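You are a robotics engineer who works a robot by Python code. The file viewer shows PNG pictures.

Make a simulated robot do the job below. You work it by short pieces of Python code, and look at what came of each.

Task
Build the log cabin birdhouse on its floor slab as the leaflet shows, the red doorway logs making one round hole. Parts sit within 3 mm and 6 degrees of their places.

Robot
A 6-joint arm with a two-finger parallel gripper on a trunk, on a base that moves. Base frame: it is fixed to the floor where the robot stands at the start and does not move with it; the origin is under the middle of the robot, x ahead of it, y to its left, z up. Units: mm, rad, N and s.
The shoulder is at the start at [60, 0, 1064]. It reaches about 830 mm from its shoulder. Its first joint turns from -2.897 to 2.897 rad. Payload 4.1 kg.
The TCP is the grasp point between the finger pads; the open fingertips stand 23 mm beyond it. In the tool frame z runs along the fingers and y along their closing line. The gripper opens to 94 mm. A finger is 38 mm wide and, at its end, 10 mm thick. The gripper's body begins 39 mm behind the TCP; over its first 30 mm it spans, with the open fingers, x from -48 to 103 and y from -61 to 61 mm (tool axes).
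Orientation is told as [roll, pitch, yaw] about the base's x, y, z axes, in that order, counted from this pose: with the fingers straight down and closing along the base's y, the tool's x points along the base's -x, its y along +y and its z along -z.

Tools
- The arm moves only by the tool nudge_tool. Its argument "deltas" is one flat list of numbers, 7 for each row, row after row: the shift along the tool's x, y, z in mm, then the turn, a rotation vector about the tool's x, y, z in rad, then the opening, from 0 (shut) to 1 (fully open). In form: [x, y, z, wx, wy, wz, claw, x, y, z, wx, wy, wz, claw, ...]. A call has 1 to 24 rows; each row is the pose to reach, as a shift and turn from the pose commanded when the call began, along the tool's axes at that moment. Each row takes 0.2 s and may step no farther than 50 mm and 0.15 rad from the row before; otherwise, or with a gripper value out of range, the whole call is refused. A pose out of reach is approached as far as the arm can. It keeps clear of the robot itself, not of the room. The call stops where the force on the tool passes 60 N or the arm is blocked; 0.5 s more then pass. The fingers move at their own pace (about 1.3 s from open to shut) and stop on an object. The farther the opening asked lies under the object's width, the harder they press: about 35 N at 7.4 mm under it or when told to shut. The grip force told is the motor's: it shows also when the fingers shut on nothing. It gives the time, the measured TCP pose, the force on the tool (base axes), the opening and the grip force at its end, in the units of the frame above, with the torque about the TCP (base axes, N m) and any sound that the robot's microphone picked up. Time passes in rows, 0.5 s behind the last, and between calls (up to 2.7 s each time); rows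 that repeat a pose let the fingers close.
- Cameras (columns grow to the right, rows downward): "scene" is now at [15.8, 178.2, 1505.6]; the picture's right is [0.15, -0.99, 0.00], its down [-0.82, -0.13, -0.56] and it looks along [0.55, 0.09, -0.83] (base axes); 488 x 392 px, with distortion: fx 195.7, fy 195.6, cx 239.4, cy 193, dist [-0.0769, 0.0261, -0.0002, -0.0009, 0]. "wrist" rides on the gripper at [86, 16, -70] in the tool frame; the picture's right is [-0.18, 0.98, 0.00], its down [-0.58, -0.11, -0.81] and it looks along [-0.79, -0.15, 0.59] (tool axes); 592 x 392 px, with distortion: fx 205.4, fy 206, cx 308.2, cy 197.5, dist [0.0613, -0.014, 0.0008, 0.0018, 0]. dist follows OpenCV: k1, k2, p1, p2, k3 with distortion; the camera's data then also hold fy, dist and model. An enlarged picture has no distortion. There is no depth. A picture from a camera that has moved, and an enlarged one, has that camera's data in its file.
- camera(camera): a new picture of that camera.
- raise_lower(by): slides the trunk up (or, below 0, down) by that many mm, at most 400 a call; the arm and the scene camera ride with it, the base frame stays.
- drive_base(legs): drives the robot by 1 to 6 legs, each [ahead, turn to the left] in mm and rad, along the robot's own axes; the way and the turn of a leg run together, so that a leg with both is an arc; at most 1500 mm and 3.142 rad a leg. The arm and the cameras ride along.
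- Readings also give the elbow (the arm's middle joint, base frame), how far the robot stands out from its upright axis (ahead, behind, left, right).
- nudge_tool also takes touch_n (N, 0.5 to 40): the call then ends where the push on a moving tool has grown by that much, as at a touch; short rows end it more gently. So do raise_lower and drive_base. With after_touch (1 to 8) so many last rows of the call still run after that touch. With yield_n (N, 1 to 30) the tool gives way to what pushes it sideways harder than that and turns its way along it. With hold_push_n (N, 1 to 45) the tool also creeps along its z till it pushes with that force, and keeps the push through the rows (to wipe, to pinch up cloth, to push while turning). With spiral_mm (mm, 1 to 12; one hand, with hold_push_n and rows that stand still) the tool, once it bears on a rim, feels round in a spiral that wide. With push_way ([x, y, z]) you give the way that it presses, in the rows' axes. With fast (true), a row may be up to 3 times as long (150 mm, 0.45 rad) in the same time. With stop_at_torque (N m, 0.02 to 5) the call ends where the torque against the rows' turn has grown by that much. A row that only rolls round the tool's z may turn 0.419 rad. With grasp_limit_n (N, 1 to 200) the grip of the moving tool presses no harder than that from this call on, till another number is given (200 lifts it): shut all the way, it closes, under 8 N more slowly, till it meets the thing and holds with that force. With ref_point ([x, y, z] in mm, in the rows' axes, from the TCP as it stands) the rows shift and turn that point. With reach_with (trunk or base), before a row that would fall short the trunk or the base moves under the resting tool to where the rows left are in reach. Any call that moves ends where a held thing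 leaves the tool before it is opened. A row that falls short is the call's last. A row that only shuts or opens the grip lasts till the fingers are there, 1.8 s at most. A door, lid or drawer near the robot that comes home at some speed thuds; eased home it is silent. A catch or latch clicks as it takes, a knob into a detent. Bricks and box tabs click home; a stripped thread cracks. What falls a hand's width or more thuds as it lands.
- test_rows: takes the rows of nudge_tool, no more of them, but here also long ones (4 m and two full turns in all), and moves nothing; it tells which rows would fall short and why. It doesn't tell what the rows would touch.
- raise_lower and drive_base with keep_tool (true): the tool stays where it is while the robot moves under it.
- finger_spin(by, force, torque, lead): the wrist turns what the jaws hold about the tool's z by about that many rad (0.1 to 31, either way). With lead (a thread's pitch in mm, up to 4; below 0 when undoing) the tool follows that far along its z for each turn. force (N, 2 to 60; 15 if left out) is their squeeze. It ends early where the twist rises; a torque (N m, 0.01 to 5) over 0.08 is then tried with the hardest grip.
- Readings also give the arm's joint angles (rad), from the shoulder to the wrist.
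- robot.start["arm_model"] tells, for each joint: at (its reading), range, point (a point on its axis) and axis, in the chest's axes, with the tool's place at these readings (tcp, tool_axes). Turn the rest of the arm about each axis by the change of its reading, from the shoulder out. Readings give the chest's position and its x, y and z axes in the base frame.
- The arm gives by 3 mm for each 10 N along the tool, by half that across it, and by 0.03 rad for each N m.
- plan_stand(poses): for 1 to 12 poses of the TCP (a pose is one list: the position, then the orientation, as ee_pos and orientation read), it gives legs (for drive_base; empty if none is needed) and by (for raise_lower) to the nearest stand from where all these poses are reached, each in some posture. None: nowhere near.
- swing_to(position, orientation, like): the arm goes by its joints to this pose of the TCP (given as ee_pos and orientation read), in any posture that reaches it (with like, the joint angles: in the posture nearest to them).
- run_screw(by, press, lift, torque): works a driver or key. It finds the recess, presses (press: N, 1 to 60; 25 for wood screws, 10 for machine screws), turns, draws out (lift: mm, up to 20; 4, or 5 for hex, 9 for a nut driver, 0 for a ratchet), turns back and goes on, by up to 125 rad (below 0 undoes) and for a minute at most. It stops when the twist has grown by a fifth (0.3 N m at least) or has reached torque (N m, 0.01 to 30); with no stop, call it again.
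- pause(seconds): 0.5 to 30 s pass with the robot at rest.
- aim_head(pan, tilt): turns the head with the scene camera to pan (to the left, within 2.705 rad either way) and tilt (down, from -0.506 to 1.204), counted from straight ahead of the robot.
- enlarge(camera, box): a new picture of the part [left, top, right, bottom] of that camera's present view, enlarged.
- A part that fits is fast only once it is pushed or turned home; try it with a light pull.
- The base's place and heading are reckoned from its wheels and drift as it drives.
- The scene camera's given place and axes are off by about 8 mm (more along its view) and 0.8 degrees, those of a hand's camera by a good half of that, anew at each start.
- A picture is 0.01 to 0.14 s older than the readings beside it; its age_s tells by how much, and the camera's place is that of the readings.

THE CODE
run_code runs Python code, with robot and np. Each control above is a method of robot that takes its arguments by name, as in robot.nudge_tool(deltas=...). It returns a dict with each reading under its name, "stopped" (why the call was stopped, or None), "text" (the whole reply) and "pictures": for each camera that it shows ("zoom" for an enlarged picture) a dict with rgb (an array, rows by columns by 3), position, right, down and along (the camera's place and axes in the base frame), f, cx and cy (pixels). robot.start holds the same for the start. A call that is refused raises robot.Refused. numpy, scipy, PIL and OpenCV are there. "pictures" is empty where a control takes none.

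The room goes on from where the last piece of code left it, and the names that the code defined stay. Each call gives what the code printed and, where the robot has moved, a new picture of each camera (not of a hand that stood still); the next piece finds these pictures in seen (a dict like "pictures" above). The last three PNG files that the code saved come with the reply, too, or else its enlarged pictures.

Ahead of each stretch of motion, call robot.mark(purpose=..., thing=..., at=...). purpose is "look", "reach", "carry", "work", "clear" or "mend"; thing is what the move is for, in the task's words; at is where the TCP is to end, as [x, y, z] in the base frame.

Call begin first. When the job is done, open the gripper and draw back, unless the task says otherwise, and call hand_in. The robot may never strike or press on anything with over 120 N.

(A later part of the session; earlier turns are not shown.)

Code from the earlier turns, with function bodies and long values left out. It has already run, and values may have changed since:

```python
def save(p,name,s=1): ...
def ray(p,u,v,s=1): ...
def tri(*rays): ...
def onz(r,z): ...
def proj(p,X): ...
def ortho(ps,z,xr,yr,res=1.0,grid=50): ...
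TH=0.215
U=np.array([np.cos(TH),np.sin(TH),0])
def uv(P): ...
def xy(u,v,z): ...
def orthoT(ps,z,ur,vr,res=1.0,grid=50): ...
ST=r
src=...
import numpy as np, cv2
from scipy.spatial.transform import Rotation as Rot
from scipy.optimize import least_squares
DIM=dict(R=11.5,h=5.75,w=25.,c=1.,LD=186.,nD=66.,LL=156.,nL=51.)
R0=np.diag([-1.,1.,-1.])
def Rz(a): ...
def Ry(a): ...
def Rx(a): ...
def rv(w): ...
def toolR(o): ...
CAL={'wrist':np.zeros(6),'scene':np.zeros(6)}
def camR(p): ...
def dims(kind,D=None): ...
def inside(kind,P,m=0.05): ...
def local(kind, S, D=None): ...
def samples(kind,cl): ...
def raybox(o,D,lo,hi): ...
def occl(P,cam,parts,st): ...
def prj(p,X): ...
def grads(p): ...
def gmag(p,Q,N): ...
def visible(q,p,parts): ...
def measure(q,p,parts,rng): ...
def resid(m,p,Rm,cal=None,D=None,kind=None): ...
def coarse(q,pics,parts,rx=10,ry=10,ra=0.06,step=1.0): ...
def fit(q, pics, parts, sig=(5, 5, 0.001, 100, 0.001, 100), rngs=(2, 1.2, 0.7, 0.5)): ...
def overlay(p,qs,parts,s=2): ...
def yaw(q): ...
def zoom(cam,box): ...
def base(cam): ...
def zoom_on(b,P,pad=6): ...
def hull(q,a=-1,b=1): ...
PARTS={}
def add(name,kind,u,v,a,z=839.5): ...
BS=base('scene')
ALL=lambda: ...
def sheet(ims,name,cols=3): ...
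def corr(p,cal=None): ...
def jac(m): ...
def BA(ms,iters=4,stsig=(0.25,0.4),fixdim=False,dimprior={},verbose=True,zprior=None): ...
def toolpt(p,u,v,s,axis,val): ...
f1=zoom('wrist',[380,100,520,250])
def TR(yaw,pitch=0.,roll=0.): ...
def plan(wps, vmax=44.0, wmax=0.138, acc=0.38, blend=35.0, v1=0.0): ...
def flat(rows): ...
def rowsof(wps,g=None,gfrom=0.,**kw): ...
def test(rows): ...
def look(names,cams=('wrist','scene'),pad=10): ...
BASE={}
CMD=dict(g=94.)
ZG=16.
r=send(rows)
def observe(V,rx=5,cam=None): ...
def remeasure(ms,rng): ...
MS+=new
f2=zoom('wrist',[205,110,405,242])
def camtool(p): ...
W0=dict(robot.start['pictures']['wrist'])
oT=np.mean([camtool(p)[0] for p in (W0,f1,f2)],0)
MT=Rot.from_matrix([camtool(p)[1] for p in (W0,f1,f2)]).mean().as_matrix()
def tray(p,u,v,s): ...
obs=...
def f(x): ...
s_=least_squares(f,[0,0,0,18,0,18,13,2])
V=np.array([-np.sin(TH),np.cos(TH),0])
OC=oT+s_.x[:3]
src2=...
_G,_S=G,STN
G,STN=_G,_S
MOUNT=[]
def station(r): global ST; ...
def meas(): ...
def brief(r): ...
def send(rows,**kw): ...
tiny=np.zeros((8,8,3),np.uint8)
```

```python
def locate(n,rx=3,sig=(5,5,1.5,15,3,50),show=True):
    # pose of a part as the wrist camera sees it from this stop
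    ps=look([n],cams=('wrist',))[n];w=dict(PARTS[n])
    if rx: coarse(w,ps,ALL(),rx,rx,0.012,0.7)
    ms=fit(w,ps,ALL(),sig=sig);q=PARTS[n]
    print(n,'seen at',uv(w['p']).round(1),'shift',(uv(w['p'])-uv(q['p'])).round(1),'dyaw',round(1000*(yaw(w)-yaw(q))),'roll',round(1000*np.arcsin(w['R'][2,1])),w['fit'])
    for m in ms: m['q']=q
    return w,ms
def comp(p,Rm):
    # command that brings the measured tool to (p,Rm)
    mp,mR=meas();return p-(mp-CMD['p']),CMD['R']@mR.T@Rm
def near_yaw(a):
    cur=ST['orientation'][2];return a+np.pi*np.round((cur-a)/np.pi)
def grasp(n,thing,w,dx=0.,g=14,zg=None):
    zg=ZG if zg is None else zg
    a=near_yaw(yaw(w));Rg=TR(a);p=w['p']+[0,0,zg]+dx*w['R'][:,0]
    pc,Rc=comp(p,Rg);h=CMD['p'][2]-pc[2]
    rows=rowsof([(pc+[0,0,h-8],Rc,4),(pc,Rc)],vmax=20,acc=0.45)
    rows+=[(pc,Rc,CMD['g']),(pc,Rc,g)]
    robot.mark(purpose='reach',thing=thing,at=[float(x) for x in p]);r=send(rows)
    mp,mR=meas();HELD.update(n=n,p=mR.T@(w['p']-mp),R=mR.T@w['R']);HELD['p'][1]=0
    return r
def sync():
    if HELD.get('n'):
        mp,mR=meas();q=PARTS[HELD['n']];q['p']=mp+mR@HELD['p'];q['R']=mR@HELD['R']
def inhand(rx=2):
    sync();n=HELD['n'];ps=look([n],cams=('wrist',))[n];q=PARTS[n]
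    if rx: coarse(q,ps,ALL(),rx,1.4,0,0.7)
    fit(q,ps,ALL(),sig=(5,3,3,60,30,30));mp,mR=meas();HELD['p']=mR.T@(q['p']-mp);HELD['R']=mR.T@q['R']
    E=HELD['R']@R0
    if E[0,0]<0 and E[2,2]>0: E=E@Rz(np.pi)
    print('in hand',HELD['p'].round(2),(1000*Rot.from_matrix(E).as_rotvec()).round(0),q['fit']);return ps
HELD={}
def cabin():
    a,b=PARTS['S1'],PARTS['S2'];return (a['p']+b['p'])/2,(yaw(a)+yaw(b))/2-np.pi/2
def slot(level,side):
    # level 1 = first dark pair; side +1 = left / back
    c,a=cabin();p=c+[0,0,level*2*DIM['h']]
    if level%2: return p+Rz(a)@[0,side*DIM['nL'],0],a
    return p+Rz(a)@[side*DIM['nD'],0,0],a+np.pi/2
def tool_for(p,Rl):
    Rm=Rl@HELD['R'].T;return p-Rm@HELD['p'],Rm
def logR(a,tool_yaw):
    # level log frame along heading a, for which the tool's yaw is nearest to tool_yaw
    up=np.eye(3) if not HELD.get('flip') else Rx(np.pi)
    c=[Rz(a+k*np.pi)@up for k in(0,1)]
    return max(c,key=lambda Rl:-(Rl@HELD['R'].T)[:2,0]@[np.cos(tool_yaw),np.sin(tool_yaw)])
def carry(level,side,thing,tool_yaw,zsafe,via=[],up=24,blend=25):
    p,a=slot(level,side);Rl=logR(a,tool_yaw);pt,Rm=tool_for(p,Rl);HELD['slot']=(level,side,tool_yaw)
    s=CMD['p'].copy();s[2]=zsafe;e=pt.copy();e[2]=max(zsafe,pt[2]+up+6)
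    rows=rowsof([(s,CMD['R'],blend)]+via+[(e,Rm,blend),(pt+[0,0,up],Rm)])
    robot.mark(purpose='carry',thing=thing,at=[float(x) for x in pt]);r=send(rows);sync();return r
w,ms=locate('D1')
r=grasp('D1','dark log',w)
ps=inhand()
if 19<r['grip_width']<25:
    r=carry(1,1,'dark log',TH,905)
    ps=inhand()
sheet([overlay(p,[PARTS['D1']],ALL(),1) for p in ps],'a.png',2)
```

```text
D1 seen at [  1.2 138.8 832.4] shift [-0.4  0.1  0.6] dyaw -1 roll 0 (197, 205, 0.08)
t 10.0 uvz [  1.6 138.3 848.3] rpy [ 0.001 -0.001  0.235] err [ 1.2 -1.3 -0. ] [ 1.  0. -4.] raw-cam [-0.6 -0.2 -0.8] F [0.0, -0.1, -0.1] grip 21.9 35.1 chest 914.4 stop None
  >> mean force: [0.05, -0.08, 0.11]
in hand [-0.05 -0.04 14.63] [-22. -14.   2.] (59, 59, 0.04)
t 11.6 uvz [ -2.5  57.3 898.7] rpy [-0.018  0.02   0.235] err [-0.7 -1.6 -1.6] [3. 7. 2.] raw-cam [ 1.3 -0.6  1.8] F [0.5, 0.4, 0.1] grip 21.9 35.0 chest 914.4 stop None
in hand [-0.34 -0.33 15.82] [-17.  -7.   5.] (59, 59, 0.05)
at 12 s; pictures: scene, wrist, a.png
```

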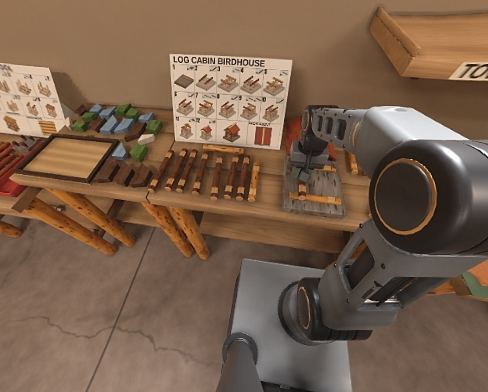

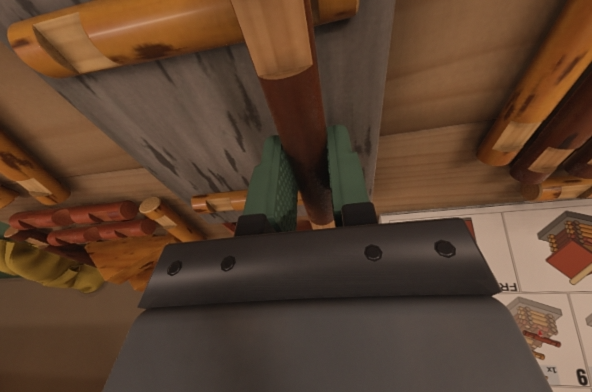

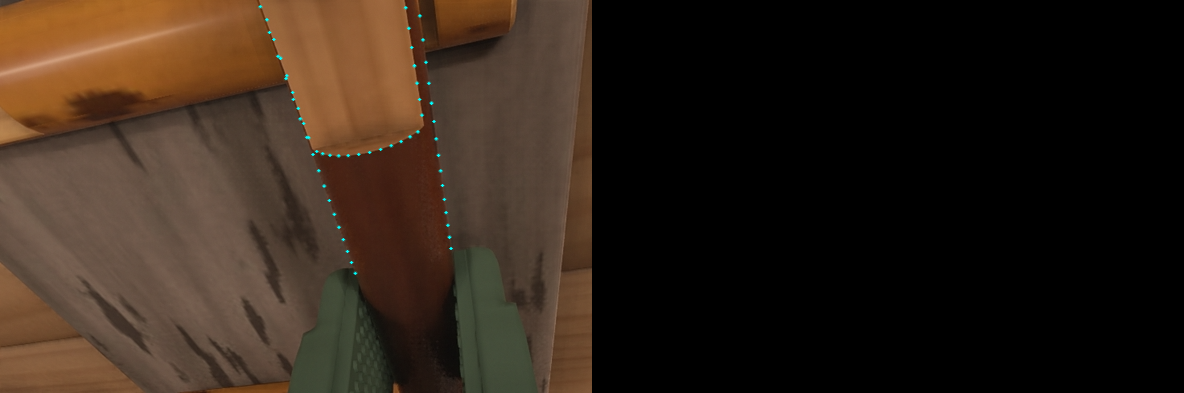

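```python
b=BASE['wrist']
o,d=ray(corr(b),320,229);mp,mR=meas();o=(o-mp)@mR;d=d@mR;print(o+d*(-38-o[2])/d[2])
src=src.replace("bx=[([-21,g-2,-30],[21,g+13,25]),([-21,-g-13,-30],[21,-g+2,25]),([-22,g,-40],[22,g+22,8]),([-22,-g-22,-40],[22,-g,8]),([-32,-52,-200],[32,52,-37])]",
"e=0.3 if cam['cam']=='wrist' else 2.5;bx=[([-19.5-e,g-e,-30],[19.5+e,g+12+e,23.5+e]),([-19.5-e,-g-12-e,-30],[19.5+e,-g+e,23.5+e]),([-20-e,g+2,-40],[20+e,g+17+e,3+e]),([-20-e,-g-17-e,-40],[20+e,-g-2,3+e]),([-XR,-52,-200],[XR,52,-38])]")
XR=float((o+d*(-38-o[2])/d[2])[0])+0.7
ns={};exec(src,ns);import types
occl=types.FunctionType(ns['occl'].__code__,globals())
def inhand(rx=1.4,sig=(5,1,1.5,60,3,6),reset=True):
    sync();n=HELD['n'];q=PARTS[n];ps=look([n],cams=('wrist',))[n]
    if rx: coarse(q,ps,ALL(),rx,0.7,0,0.7)
    fit(q,ps,ALL(),sig=sig);mp,mR=meas();HELD['p']=mR.T@(q['p']-mp);HELD['R']=mR.T@q['R']
    E=HELD['R']@R0
    if E[0,0]<0 and E[2,2]>0: E=E@Rz(np.pi)
    print('in hand',HELD['p'].round(2),(1000*Rot.from_matrix(E).as_rotvec()).round(0),q['fit']);return ps
HELD['p']=np.array([0,0,16.5]);HELD['R']=R0.copy()
ps=inhand()
s1,m1=locate('S1',0);s2,m2=locate('S2',0)
VS=look(['D1','S1','S2'],cams=('scene',));_=observe(VS,0)
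sheet([overlay(p,[PARTS['D1']],ALL(),1) for p in ps]+[overlay(m['p'],[s1],ALL(),1) for m in m1]+[overlay(m['p'],[s2],ALL(),1) for m in m2][:1]+[overlay(VS['D1'][0],[PARTS[n] for n in VS],ALL(),1)],'a.png',3)
```

```text
[ 21.717   6.602 -38.   ]
in hand [-0.25 -0.15 16.12] [-12.  -0.   1.] (96, 96, 0.05)
S1 seen at [-66.9   7.2 849.3] shift [-1.  -0.  -0.8] dyaw -2 roll 3 (120, 124, 0.04)
S2 seen at [ 63.    9.2 849.1] shift [-1.1 -0.1 -1. ] dyaw 2 roll 2 (46, 46, 0.02)
D1 scene shift [ 0.6 -0.4  0.3] -4 (62, 64, 0.07)
S1 scene shift [ 0.5 -0.4 -1.1] -4 (114, 119, 0.07)
at 12 s; pictures: a.png
```

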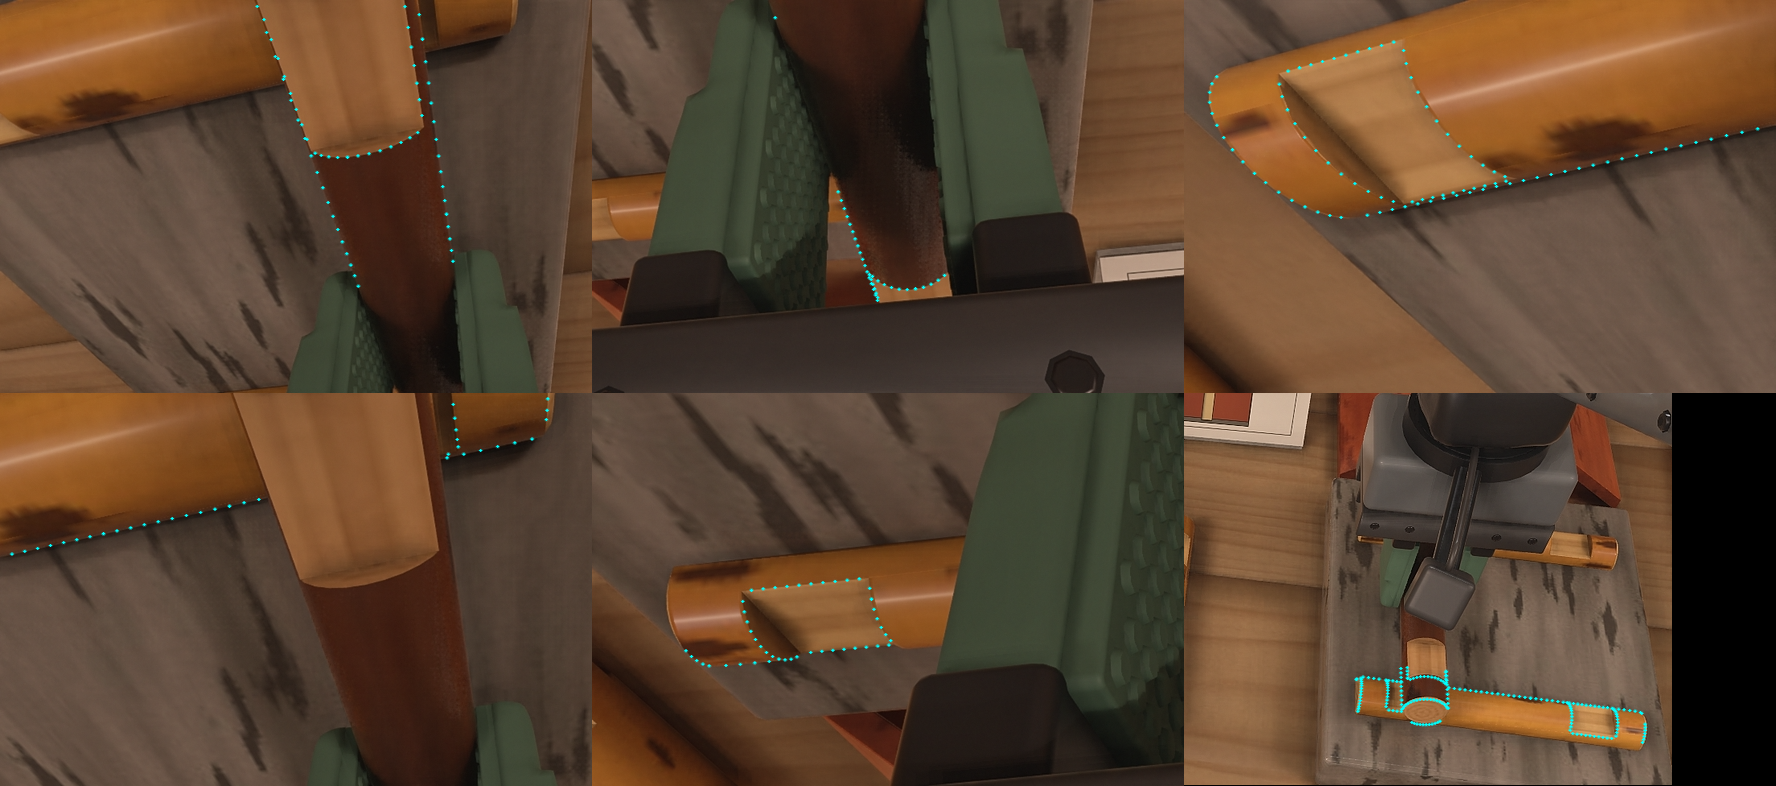

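```python
def meas():
    c=corr(BASE['wrist']);M=np.stack([c['right'],c['down'],c['along']],1)@rv(CAL['wrist'][3:]/1000).T@MT.T
    return c['position']-M@OC,M
def stfit(names,sig=(1.2,1.5),rngs=(2.5,1.2,.7),cam='wrist',show=True):
    # true place of the camera at this stop, from parts that stand still
    VV=look(names,cams=(cam,));key=(cam,ST['time_s']);x=STN.get(key,np.zeros(6)).copy();sg=np.repeat(sig,3)
    for rng in rngs:
        ms=[m for m in (measure(PARTS[n],p,ALL(),rng) for n in VV for p in VV[n]) if m and len(m['S'])>3]
        if not ms: print('nothing seen');return []
        def f(y):
            e=np.concatenate([resid(m,m['q']['p'],m['q']['R'],CAL[cam]+y)*m['w']/np.hypot(.15,.3/m['sc']) for m in ms])
            return np.r_[np.sign(e)*np.sqrt(np.log1p(e*e))/3,y/sg]
        x=least_squares(f,x).x;STN[key]=x;sync()
    e=np.concatenate([resid(m,m['q']['p'],m['q']['R']) for m in ms])
    if show: print('stop fit',cam,x.round(1),len(e),np.median(np.abs(e)).round(2),np.percentile(np.abs(e),85).round(2))
    return ms
def offs():
    sync();q=PARTS[HELD['n']];l,s,ty=HELD['slot'];p,a=slot(l,s);d=uv(q['p'])-uv(p)
    da=(yaw(q)-a+np.pi/2)%np.pi-np.pi/2
    print('log - place: u,v,z',d.round(2),'yaw',round(1000*da,1),'pitch',round(1000*q['R'][2,0],1),'roll',round(1000*np.arcsin(q['R'][2,1])));return d,da
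def lower(dz=0.,off=(0,0),touch=5):
    l,s,ty=HELD['slot'];p,a=slot(l,s);p=p+off[0]*U+off[1]*V+[0,0,dz];pt,Rm=tool_for(p,logR(a,ty));pc,Rc=comp(pt,Rm)
    h=CMD['p'][2]-pc[2];zs=[z for z in (h-5,h-10,9,6,3.5,1.5,0) if z<h];zs=[z for i,z in enumerate(zs) if all(z>y+1 for y in zs[i+1:])]
    rows=[(pc+[0,0,z],Rc,CMD['g']) for z in zs]
    rows[0]=((rows[0][0]+CMD['p']+[0,0,zs[0]-h])/2,rows[0][1],rows[0][2])
    return send(rows,touch_n=touch)
MSk=stfit(['S1','S2','L1','D2','L6','L3','R1']);offs()
r=lower()
_=stfit(['S1','S2','L1','D2','L6','L3','R1']);ps=inhand(0);offs()
sheet([overlay(p,[PARTS['D1'],PARTS['S1']],ALL(),1) for p in ps]+[zoom_on(base('scene'),hull(PARTS['S1']))['rgb']],'a.png',3)
```

```text
stop fit wrist [ 0.2  1.   0.1 -1.9  0.7 -0.2] 823 0.09 0.28
log - place: u,v,z [-0.05 -1.29 21.82] yaw 3.1 pitch -17.7 roll -7
t 13.4 uvz [ -1.   58.6 877.2] rpy [-0.015  0.     0.228] err [ 1.  -1.1 -1.3] [-1.  4. -1.] raw-cam [-0.3 -1.   0.9] F [0.1, -0.3, 3.4] grip 21.9 34.2 chest 914.4 stop None
stop fit wrist [ 0.4  0.4 -1.2 -0.9  0.9 -0.7] 711 0.09 0.27
in hand [-0.05 -0.11 15.87] [-23.   2.   3.] (95, 99, 0.05)
log - place: u,v,z [0.16 0.57 0.77] yaw -3.8 pitch -1.8 roll 7
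at 13 s; pictures: scene, wrist, a.png
```

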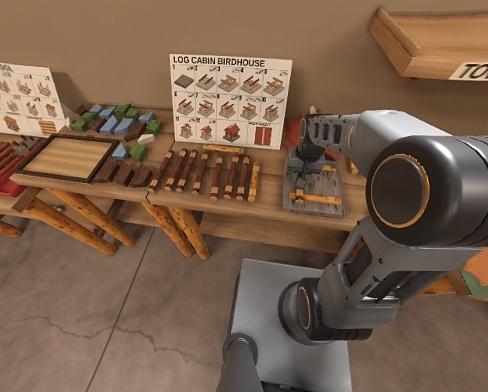

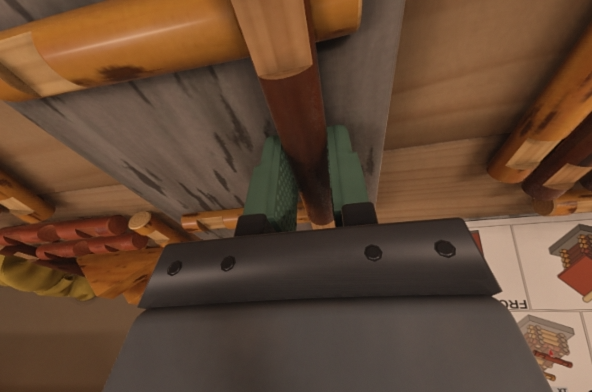

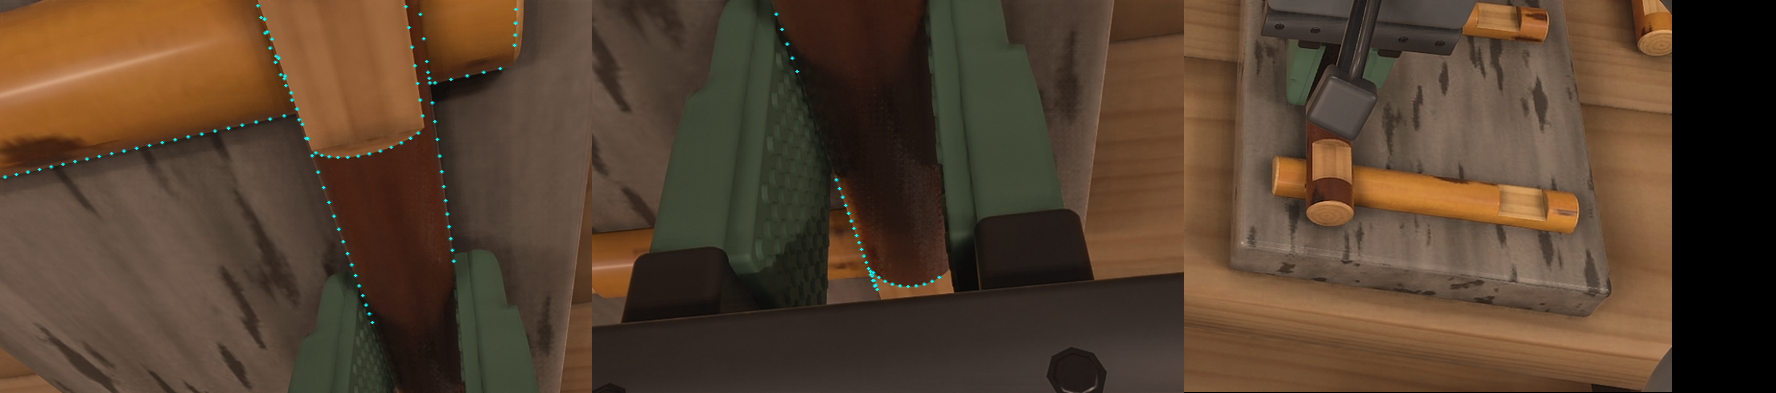

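```python
PLACED=['S1','S2']
def release(thing,g=36,up=38):
    n=HELD['n'];sync();p,Rm=CMD['p'].copy(),CMD['R']
    robot.mark(purpose='clear',thing=thing,at=[float(x) for x in p+[0,0,up]])
    rows=[(p,Rm,g)];CMD['g']=g;rows+=rowsof([(p+[0,0,up],Rm)],vmax=25,acc=0.5)
    r=send(rows);HELD['n']=None;HELD['flip']=False
    q=PARTS[n];q['free']=True;q['slot']=HELD['slot'][:2];ok=q['R'][2,2]>0
    q['R']=Rz(yaw(q))@(np.eye(3) if ok else Rx(np.pi));PLACED.append(n);return r
def check(names,cams=('wrist','scene'),sig=(2,2,2,20,15,20)):
    VV=look(names,cams=cams)
    for n in VV:
        q=PARTS[n];fit(q,VV[n],ALL(),sig=sig,rngs=(1.5,1,.6));p,a=slot(*q['slot']);da=(yaw(q)-a+np.pi/2)%np.pi-np.pi/2
        print(n,q['slot'],'off',(uv(q['p'])-uv(p)).round(1),'yaw',round(1000*da),'pitch',round(1000*q['R'][2,0]),'roll',round(1000*np.arcsin(q['R'][2,1])),q['fit'])
    return VV
def ontable(): return [n for n in PARTS if n not in PLACED and n!=HELD.get('n') and PARTS[n].get('kind') in('D','L','R')]
def near(k=5):
    c=BASE['wrist'];o=[]
    for n in ontable():
        if PARTS[n].get('moved'): continue
        q,z=proj(c,PARTS[n]['p'])
        if z[0]>0 and -30<q[0,0]<620 and -30<q[0,1]<240: o.append((np.linalg.norm(PARTS[n]['p']-c['position']),n))
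    return [n for d,n in sorted(o)[:k]]
def reach(n,thing,tool_yaw,g,zsafe,h=36,via=[],blend=40):
    q=PARTS[n];a=yaw(q);a+=np.pi*np.round((tool_yaw-a)/np.pi);Rg=TR(a);p=q['p']+[0,0,ZG];hov=p+[0,0,h]
    wp=[]
    if CMD['p'][2]<zsafe-3: s=CMD['p'].copy();s[2]=zsafe;wp.append((s,CMD['R'],20))
    e=hov.copy();e[2]=max(hov[2]+12,min(zsafe,hov[2]+60))
    rows=rowsof(wp+via+[(e,Rg,blend),(hov,Rg)],g=g)
    robot.mark(purpose='reach',thing=thing,at=[float(x) for x in p]);return send(rows)
r=release('dark log')
_=stfit(['S1','S2']+near());_=stfit(['S1','S2','L1','D2','D4','L3'],cam='scene');VV=check(['D1'])
r=reach('D4','dark log',TH,36,912)
w,ms=locate('D4')
sheet([overlay(m['p'],[w],ALL(),1) for m in ms]+[overlay(VV['D1'][-1],[PARTS['D1']],ALL(),1)],'a.png',3)
```

```text
t 15.2 uvz [ -0.8  59.7 917.2] rpy [-0.014 -0.001  0.23 ] err [1.  0.1 0.7] [1. 3. 1.] raw-cam [-0.9  0.6 -2.1] F [0.4, -0.3, -0.2] grip 36.1 0.1 chest 914.4 stop None
stop fit wrist [ 0.5 -1.8 -0.4  1.2 -0.9 -0.8] 703 0.08 0.26
stop fit scene [-0.1 -0.1 -0.1 -0.2  0.1 -0.7] 829 0.11 0.28
D1 (1, 1) off [0.1 0.6 0.7] yaw -1 pitch -2 roll 9 (321, 322, 0.07)
t 17.5 uvz [-16.4 328.2 882.2] rpy [ 0.    -0.002  0.323] err [ 0.  -1.3 -1.6] [ 1. -2. -5.] raw-cam [0.8 0.1 1.2] F [-0.3, -0.7, 0.7] grip 36.1 0.0 chest 914.4 stop None
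D4 seen at [-16.1 328.7 831.6] shift [ 0.1 -0.7 -0.1] dyaw -4 roll -2 (198, 211, 0.09)
at 17 s; pictures: scene, wrist, a.png
```

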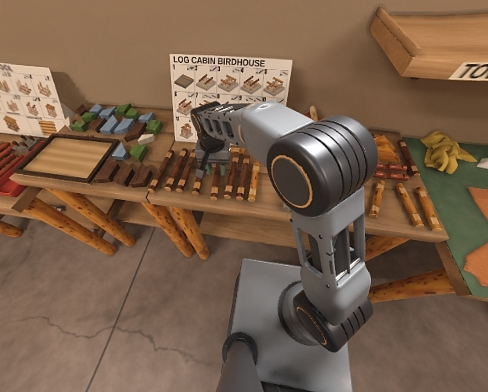

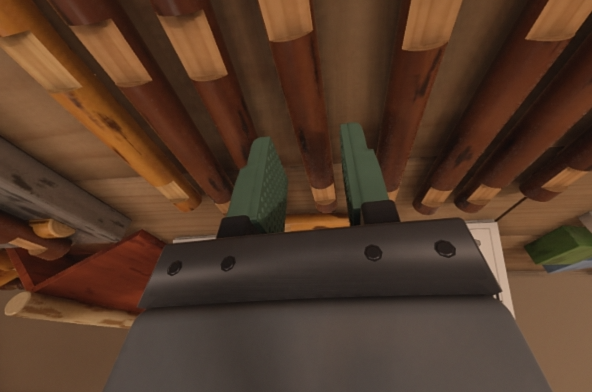

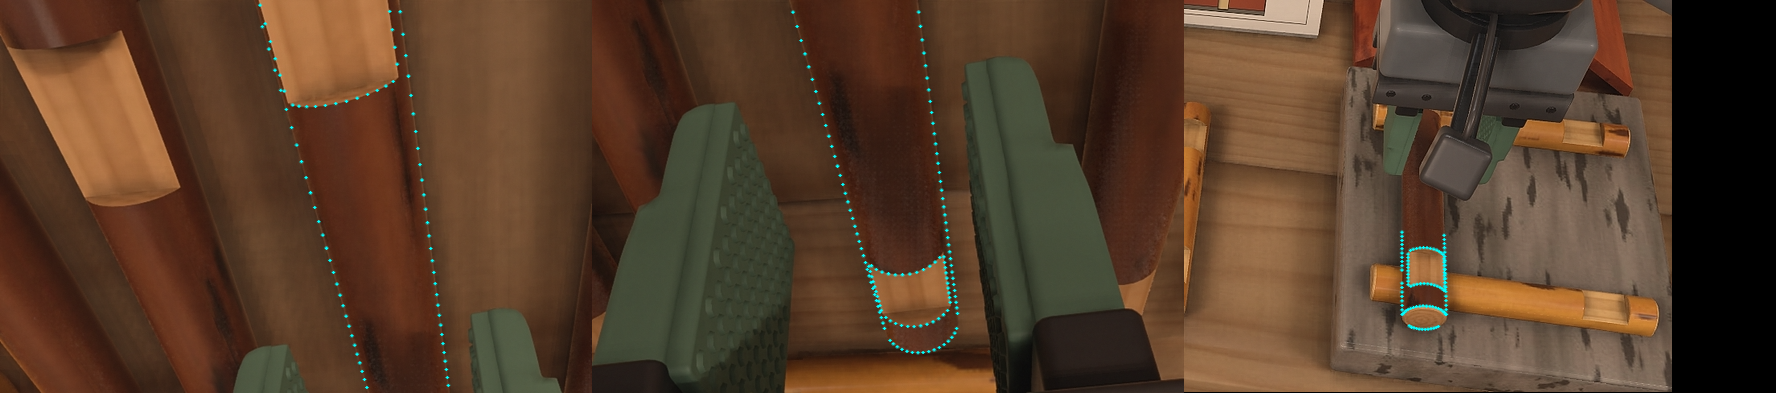

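```python
def grasp(n,thing,w,dx=0.,g=14,zg=None):
    zg=ZG if zg is None else zg
    a=near_yaw(yaw(w));Rg=TR(a);p=w['p']+[0,0,zg]+dx*w['R'][:,0]
    pc,Rc=comp(p,Rg);h=CMD['p'][2]-pc[2]
    rows=rowsof([(pc+[0,0,h-7],Rc,3),(pc,Rc)],vmax=16,acc=0.45)
    rows+=[(pc,Rc,CMD['g']),(pc,Rc,g)]
    robot.mark(purpose='reach',thing=thing,at=[float(x) for x in p]);r=send(rows)
    HELD.update(n=n,p=Rg.T@(w['p']-p),R=Rg.T@Rz(yaw(w)));sync()
    return r
def tool_for(p,Rl):
    H=HELD['R'];x=H[:,0];y=np.array([0,1.,0])*np.sign(H[1,1]);y-=x*(x@y);y/=np.linalg.norm(y)
    if y@H[:,1]>np.cos(0.05): H=np.stack([x,y,np.cross(x,y)],1)
    Rm=Rl@H.T;return p-Rm@HELD['p'],Rm
def support(level):
    return [PARTS[n] for n in PLACED if PARTS[n].get('slot',(0,0))[0]==level-1]
PITCH=[11.75]
def slot(level,side):
    c,a=cabin();p=c+[0,0,level*PITCH[0]]
    if level%2: return p+Rz(a)@[0,side*DIM['nL'],0],a
    return p+Rz(a)@[side*DIM['nD'],0,0],a+np.pi/2
def refs():
    top=sorted(PLACED,key=lambda n:-PARTS[n]['p'][2])[:5]
    return top+near(3)
def pick_carry(n,thing,w,level,side,ty,zsafe,via=[],**kw):
    r=grasp(n,thing,w,**kw);inhand()
    assert 19<r['grip_width']<25 and not r['stopped']
    r=carry(level,side,thing,ty,zsafe,via);assert not r['stopped']
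    ms=stfit(refs());ps=inhand(0);offs();return ps
def seat(**kw):
    r=lower(**kw);stfit(refs());ps=inhand(0);d,da=offs();return r,d,ps
def show(ps,names,extra=True):
    ims=[overlay(p,[PARTS[n] for n in names if n in PARTS],ALL(),1) for p in ps[:2]]
    if extra:
        c,a=cabin();zt=max(PARTS[n]['p'][2] for n in PLACED)+30
        ims.append(zoom_on(base('scene'),np.array([c*[1,1,0]+[x,y,z] for x in(-95,95) for y in(-85,85) for z in(850,zt)]),0)['rgb'])
    sheet(ims,'a.png',3)
ps=pick_carry('D4','dark log',w,1,-1,TH,915)
r,d,ps=seat()
show(ps,['D4']+PLACED)
```

```text
t 19.2 uvz [-14.6 329.7 849.6] rpy [0.001 0.007 0.323] err [ 1.2 -0.   0.4] [-0.  5. -5.] raw-cam [-1.3  0.4 -0.8] F [-0.9, -0.2, 0.2] grip 22.1 28.9 chest 914.4 stop None
  >> mean force: [0.25, 0.11, -0.23]
in hand [ 1.   -0.05 15.9 ] [-21.  -1.   2.] (95, 95, 0.04)
t 22.2 uvz [  1.3 -42.7 901.6] rpy [0.001 0.002 0.233] err [ 0.5 -0.9 -0.1] [ 1.  1. -1.] raw-cam [ 1.5 -0.2  0.8] F [-0.1, -0.3, 0.7] grip 22.1 27.8 chest 914.4 stop None
stop fit wrist [ 0.4  0.1 -0.4  0.3  0.4 -2. ] 655 0.1 0.25
in hand [ 0.74 -0.13 16.19] [-11.  -4.   2.] (93, 93, 0.05)
log - place: u,v,z [ 0.32 -0.62 23.89] yaw 1.7 pitch 1.1 roll 11
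t 24.1 uvz [  1.1 -40.9 880.6] rpy [0.001 0.009 0.232] err [0. 0. 0.] [0. 0. 0.] raw-cam [-0.5 -0.3  1.2] F [0.1, -0.2, -0.9] grip 22.1 28.3 chest 914.3 stop stopped in row 7: the force on the tool changed by as much as was asked; the commanded pose now lies on the row's line, as far along as the tool got
  >> stopped in row 7: the force on the tool changed by as much as was asked; the commanded pose now lies on the row's line, as far along as the tool got
stop fit wrist [ 0.   0.3 -0.4 -1.2 -0.1 -1.8] 558 0.1 0.28
in hand [ 0.71 -0.11 16.22] [-22.  -4.   2.] (92, 93, 0.05)
log - place: u,v,z [0.32 0.71 3.15] yaw 0.1 pitch -4.0 roll 21
at 24 s; pictures: scene, wrist, a.png
```

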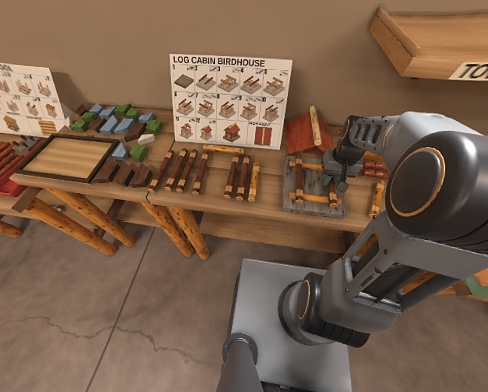

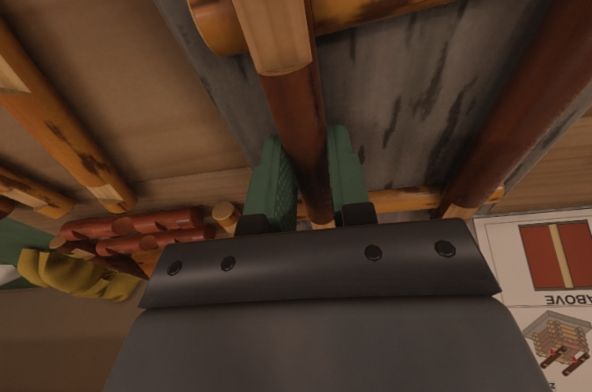

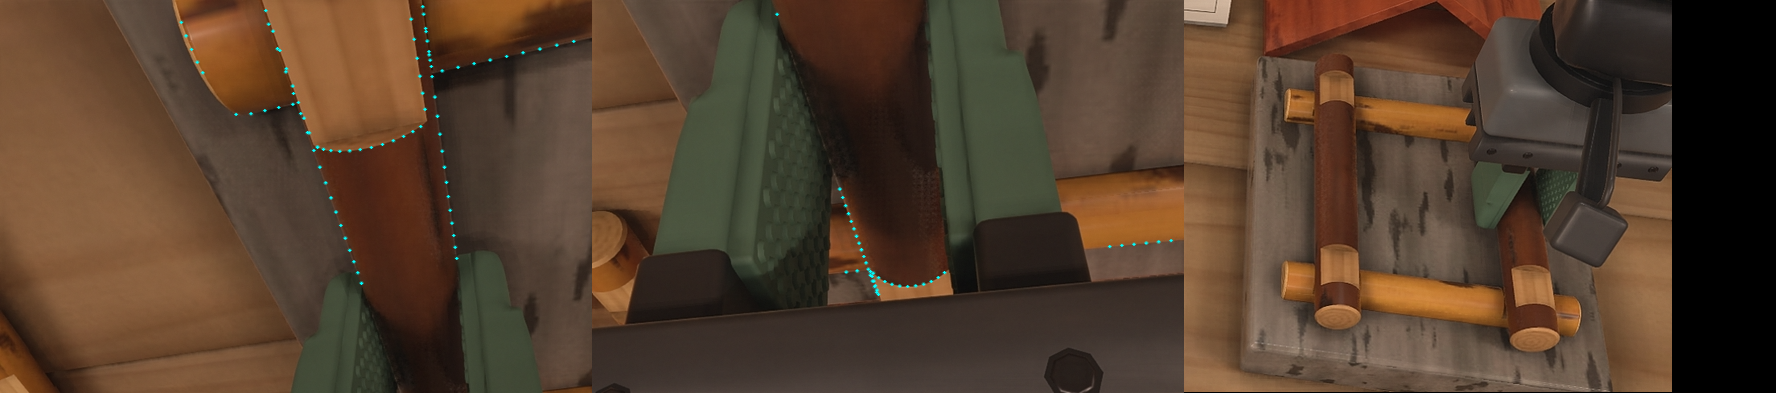

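```python
import re
p_,a_=slot(1,-1);pt,Rm=tool_for(p_,logR(a_,TH));mp,mR=meas()
CMD['p']=pt-0.32*U+0.62*V;CMD['p'][2]=mp[2];CMD['R']=Rz(-0.0017)@Ry(0.0)@Rm
def send(rows,**kw):
    for i in range(0,len(rows),24):
        ch=rows[i:i+24];p0=CMD['p'].copy();r=robot.nudge_tool(deltas=flat(ch),**kw);station(r)
        if r['stopped']:
            m=re.search(r'row (\d+)',r['stopped']);mp,mR=meas()
            if m and "row's line" in r['stopped']:
                k=int(m.group(1))-1;A=ch[k-1][0] if k else p0;B=ch[k][0];d=(B-A)/(np.linalg.norm(B-A)+1e-9)
                CMD['p']=A+d*(d@(mp-A));CMD['R']=ch[k][1];CMD['g']=ch[k][2]
            else: CMD['p'],CMD['R']=mp,mR;CMD['g']=ch[-1][2]
            r['text']='';brief(r);return r
        CMD['p'],CMD['R'],CMD['g']=ch[-1]
    brief(r);return r
ERR=[]
def offs():
    sync();q=PARTS[HELD['n']];l,s,ty=HELD['slot'];p,a=slot(l,s);d=uv(q['p'])-uv(p)
    da=(yaw(q)-a+np.pi/2)%np.pi-np.pi/2;mp,mR=meas();e=uv(mp)-uv(CMD['p']);ea=1000*Rot.from_matrix(mR@CMD['R'].T).as_rotvec();ERR.append((ST['time_s'],q['name'],d[2],e,ea))
    print('log - place: u,v,z',d.round(2),'yaw',round(1000*da,1),'pitch',round(1000*q['R'][2,0],1),'roll',round(1000*np.arcsin(q['R'][2,1])),'| true err',e.round(1),ea.round(0));return d,da
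e=pt-0.3*U+[0,0,0.2]
r=send([((CMD['p']+e)/2,CMD['R'],CMD['g']),(e,CMD['R'],CMD['g'])])
stfit(refs());ps=inhand(0);offs();save(tiny,'t.png')
```

```text
t 24.6 uvz [  1.  -42.6 877.9] rpy [0.002 0.007 0.233] err [ 0.8 -0.8 -0.3] [1. 4. 2.] raw-cam [0.1 1.  1.3] F [-0.2, 0.0, 1.5] grip 22.1 27.9 chest 914.4 stop None
stop fit wrist [ 0.7  0.6 -0.5  0.  -1.  -1. ] 551 0.1 0.25
in hand [ 0.71 -0.08 16.21] [-22.  -4.   2.] (115, 118, 0.06)
log - place: u,v,z [ 0.31 -0.32  0.7 ] yaw 0.5 pitch -3.4 roll 23 | true err [ 0.7 -0.4  0.5] [-1.  4.  2.]
at 25 s; pictures: scene, wrist, t.png
```

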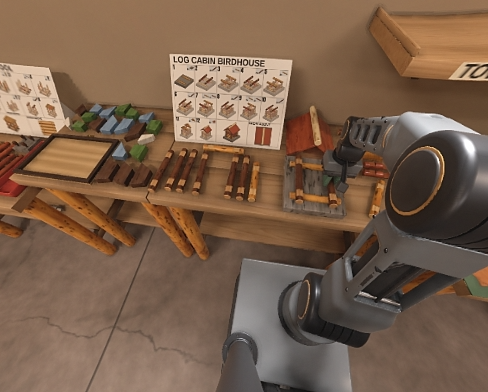

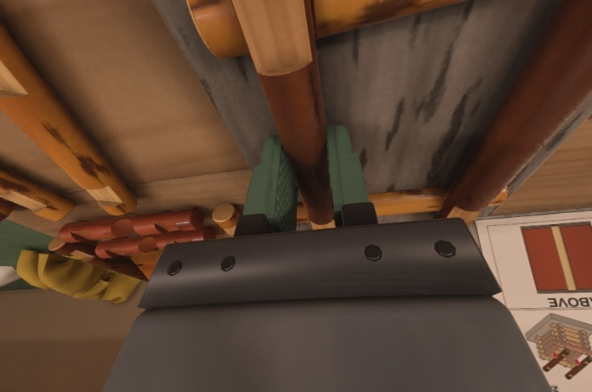

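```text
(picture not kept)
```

```python
r=release('dark log')
stfit(['S1','S2']+near());stfit(['S1','S2','L1','D2','D5','D8'],cam='scene');VV=check(['D1','D4'])
lf=zoom('scene',[165,120,295,165]);save(lf,'b.png',2)
r=reach('L1','light log',TH,29.5,915)
w,ms=locate('L1');w2,_=locate('D2',0)
print('gap',(w2['p']-w['p'])@V-23.3)
sheet([overlay(m['p'],[w],ALL(),1) for m in ms]+[overlay(VV['D4'][-1],[PARTS['D4']],ALL(),1)],'a.png',3)
```

```text
t 26.4 uvz [  0.8 -41.6 916.8] rpy [0.001 0.002 0.232] err [0.4 0.1 0.6] [ 1. -1.  1.] raw-cam [ 0.5 -1.1  0.6] F [-0.4, -0.3, 0.1] grip 36.3 0.2 chest 914.4 stop None
stop fit wrist [-0.6 -0.5 -0.4  0.3  1.  -0.9] 643 0.08 0.22
stop fit scene [-0.2  0.1  0.1  0.1  0.5 -0.4] 1067 0.11 0.29
D1 (1, 1) off [0.4 0.4 0.4] yaw -1 pitch 0 roll -1 (404, 410, 0.1)
D4 (1, -1) off [ 0.2 -0.4  0.7] yaw 1 pitch -2 roll 0 (304, 306, 0.05)
t 28.7 uvz [-13.  202.7 883.8] rpy [0.002 0.004 0.232] err [1.9 2.1 0. ] [1. 5. 1.] raw-cam [-0.3 -0.   0. ] F [-0.3, -0.5, -0.4] grip 29.0 0.0 chest 914.4 stop None
L1 seen at [-14.4 200.7 832.2] shift [ 0.9 -0.2  0.5] dyaw -2 roll 1 (213, 219, 0.07)
D2 seen at [ -0.7 239.3 832.9] shift [ 0.9 -0.2  1.1] dyaw -2 roll -11 (90, 90, 0.03)
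gap 15.280530444495358
at 29 s; pictures: scene, wrist, b.png, a.png
```

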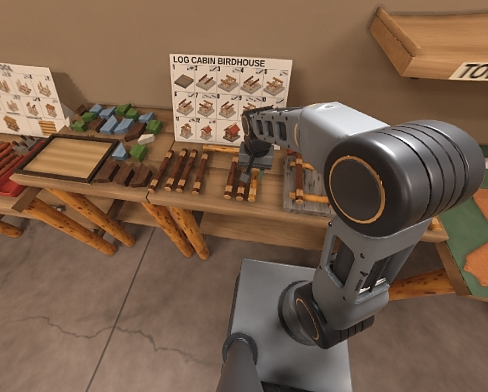

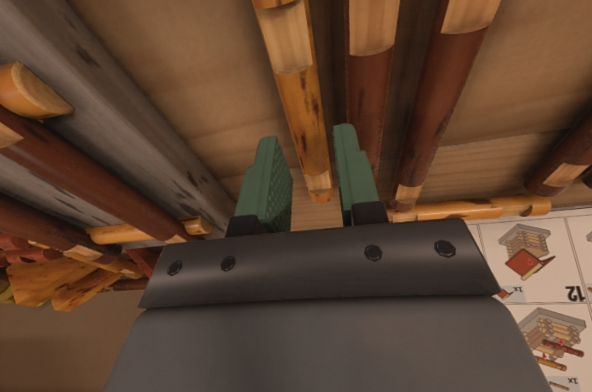

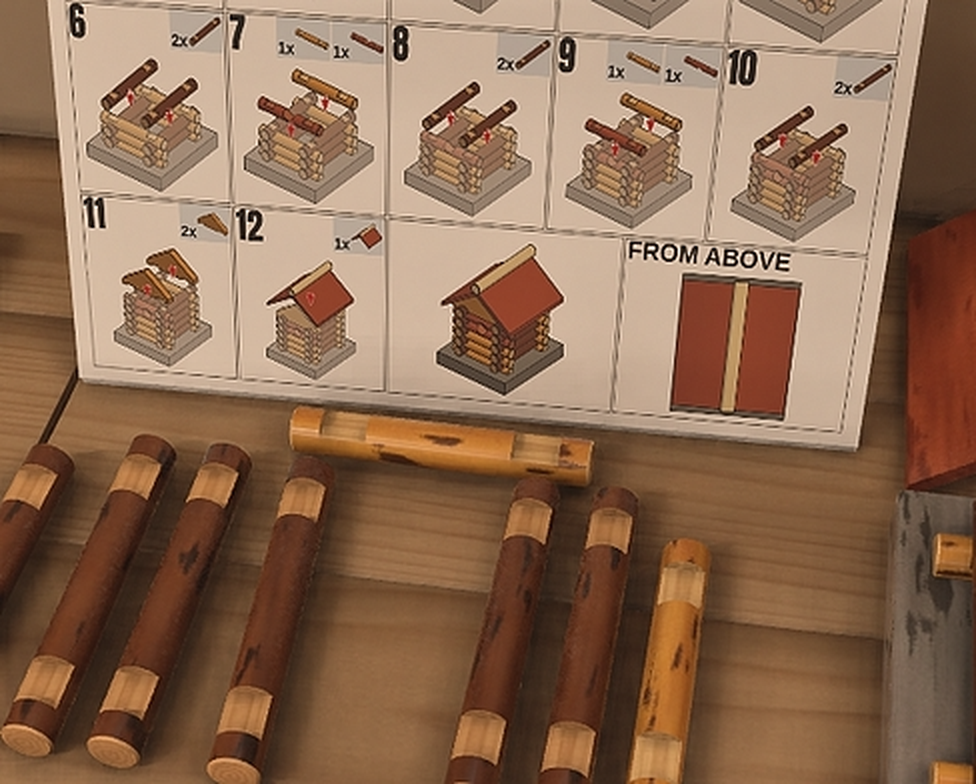

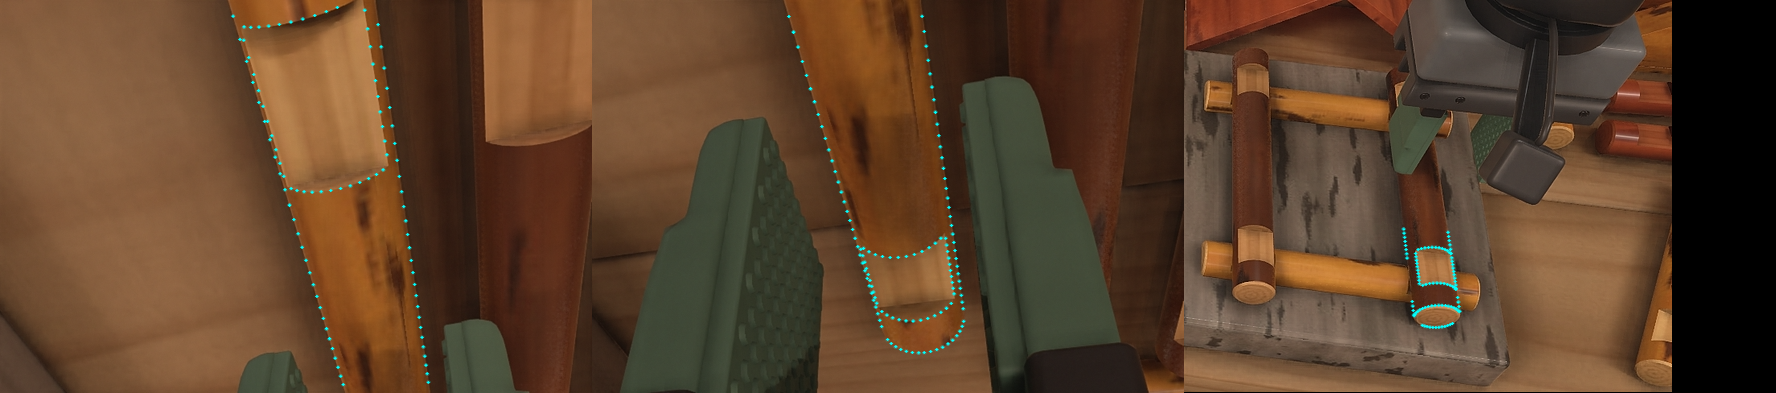

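```python
print(BASE['wrist']['position'],seen['wrist']['position'],base('wrist')['position'])
w_,_=locate('L1',0)
for pt in [(78,380),(858,448)]: print(uv(onz(ray(corr(lf),*pt,2),824)))
save(tiny,'t.png')
```

```text
[432.4 296.5 954.5] [432.4 296.5 954.5] [432.4 296.5 954.5]
L1 seen at [-14.5 200.7 832.3] shift [ 0.8 -0.2  0.5] dyaw -2 roll 1 (213, 219, 0.07)
[139.041 543.771 824.   ]
[158.05  123.074 824.   ]
at 29 s; pictures: t.png
```

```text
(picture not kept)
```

```python
BIAS=0.5*U-0.1*V
def comp(p,Rm,gain=0.4):
    mp,mR=meas();e=mp-CMD['p'];ea=Rot.from_matrix(mR@CMD['R'].T).as_rotvec()
    return p-BIAS-gain*(e-BIAS),rv(-0.3*ea)@Rm
PITCH[0]=11.9
def slot(level,side):
    c,a=cabin();sup=support(level)
    z=np.mean([q['p'][2] for q in sup])+PITCH[0] if (sup and level>1) else c[2]+12.2
    p=np.r_[c[:2],z]
    if level%2: return p+Rz(a)@[0,side*DIM['nL'],0],a
    return p+Rz(a)@[side*DIM['nD'],0,0],a+np.pi/2
def aim(n):
    stfit([x for x in near(5)]+['S1','S2']);return locate(n,0)
w,ms=aim('L1')
ps=pick_carry('L1','light log',w,2,-1,TH+np.pi/2,928)
show(ps,['L1']+PLACED)
```

```text
stop fit wrist [ 0.1 -1.  -0.8 -1.7  0.4 -1.9] 651 0.09 0.22
L1 seen at [-15.5 201.  832.1] shift [-0.2 -0.   0.3] dyaw -1 roll 0 (214, 221, 0.07)
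t 30.8 uvz [-16.2 200.8 848.8] rpy [ 0.002 -0.006  0.232] err [-0.   0.6  0.7] [ 3. -5.  3.] raw-cam [-0.3 -2.8  0.8] F [-0.3, -0.6, 0.0] grip 22.1 28.0 chest 914.4 stop None
  >> mean force: [0.17, 0.15, -0.07]
in hand [-0.74 -0.19 16.65] [-28.   7.   3.] (120, 120, 0.07)
t 34.6 uvz [-64.3   4.2 915. ] rpy [-0.003 -0.008  1.804] err [ 2.2 -1.8  0.1] [ 2. -3. -1.] raw-cam [-3.3  0.5  0.8] F [0.8, -0.6, -0.2] grip 22.1 28.0 chest 914.4 stop None
stop fit wrist [ 2.8  0.7  0.2  0.7 -1.1  1.4] 372 0.08 0.18
in hand [-0.64  0.03 16.48] [-42.   9.   1.] (138, 140, 0.07)
log - place: u,v,z [-0.98 -1.37 24.67] yaw -0.5 pitch -2.3 roll 40 | true err [-0.8 -1.3  0.5] [ 1. -2. -2.]
at 35 s; pictures: scene, wrist, a.png
```

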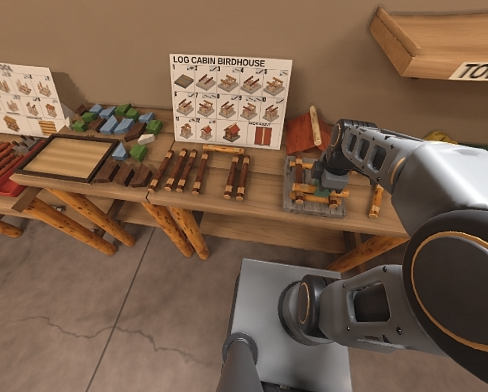

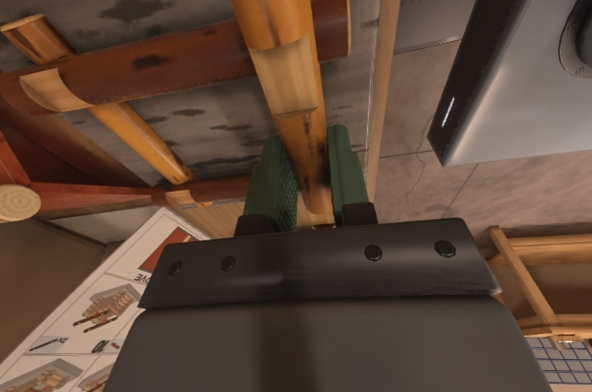

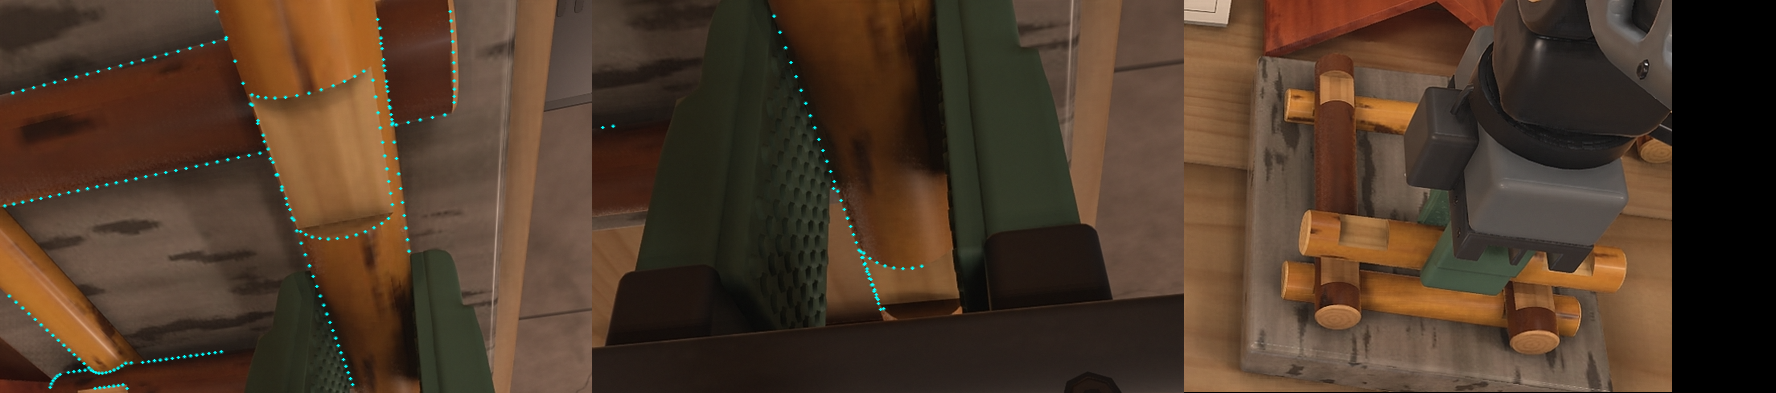

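```python
stfit(['S1','D1','D4','D2','D5','D8'],cam='scene');_=observe(look(['L1'],cams=('scene',)),0)
print(np.array([m[0] for m in MOUNT]).round(1).T, oT)
def lower(dz=0.3,off=(0,0),touch=7,gain=0.5):
    l,s,ty=HELD['slot'];p,a=slot(l,s);p=p+off[0]*U+off[1]*V+[0,0,dz];pt,Rm=tool_for(p,logR(a,ty));pc,Rc=comp(pt,Rm,gain)
    h=CMD['p'][2]-pc[2];zs=[z for z in (h-5,h-10,9,6,3.5,1.5,0) if z<h];zs=[z for i,z in enumerate(zs) if all(z>y+1 for y in zs[i+1:])]
    rows=[(pc+[0,0,z],Rc,CMD['g']) for z in zs]
    return send(rows,touch_n=touch)
r,d,ps=seat()
show(ps,['L1']+PLACED)
```

```text
stop fit scene [ 0.1 -0.1  0.1 -0.2 -0.  -0.2] 1021 0.1 0.29
L1 scene shift [-0.5  0.2  0.3] 1 (93, 93, 0.04)
[[ 85.2  84.8  86.5  84.8  84.7  86.1  84.3  87.   84.7  85.8  85.8  85.1  84.5  86.8]
 [ 17.3  16.6  17.   17.4  15.4  16.8  15.9  16.7  16.4  15.2  17.5  16.2  19.   13.2]
 [-71.7 -71.2 -68.7 -69.6 -72.5 -69.2 -71.1 -69.5 -69.3 -69.1 -69.6 -70.4 -69.6 -69.4]] [ 85.453  16.42  -70.265]
t 36.4 uvz [-63.7   6.7 891.7] rpy [-0.003 -0.008  1.803] err [2.1 0.  0.9] [-0. -4. -1.] raw-cam [-1.2 -1.2 -0.3] F [-0.3, -0.2, 0.0] grip 22.1 28.0 chest 914.4 stop None
stop fit wrist [ 0.8 -1.3 -0.1 -1.   2.1 -2.3] 310 0.09 0.2
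in hand [-0.69 -0.15 16.65] [-37.  10.   4.] (147, 152, 0.07)
log - place: u,v,z [ 1.27 -0.27 -0.07] yaw 0.9 pitch -1.3 roll 33 | true err [ 0.9 -1.   0.1] [ 1. -5.  2.]
at 36 s; pictures: scene, wrist, a.png
```

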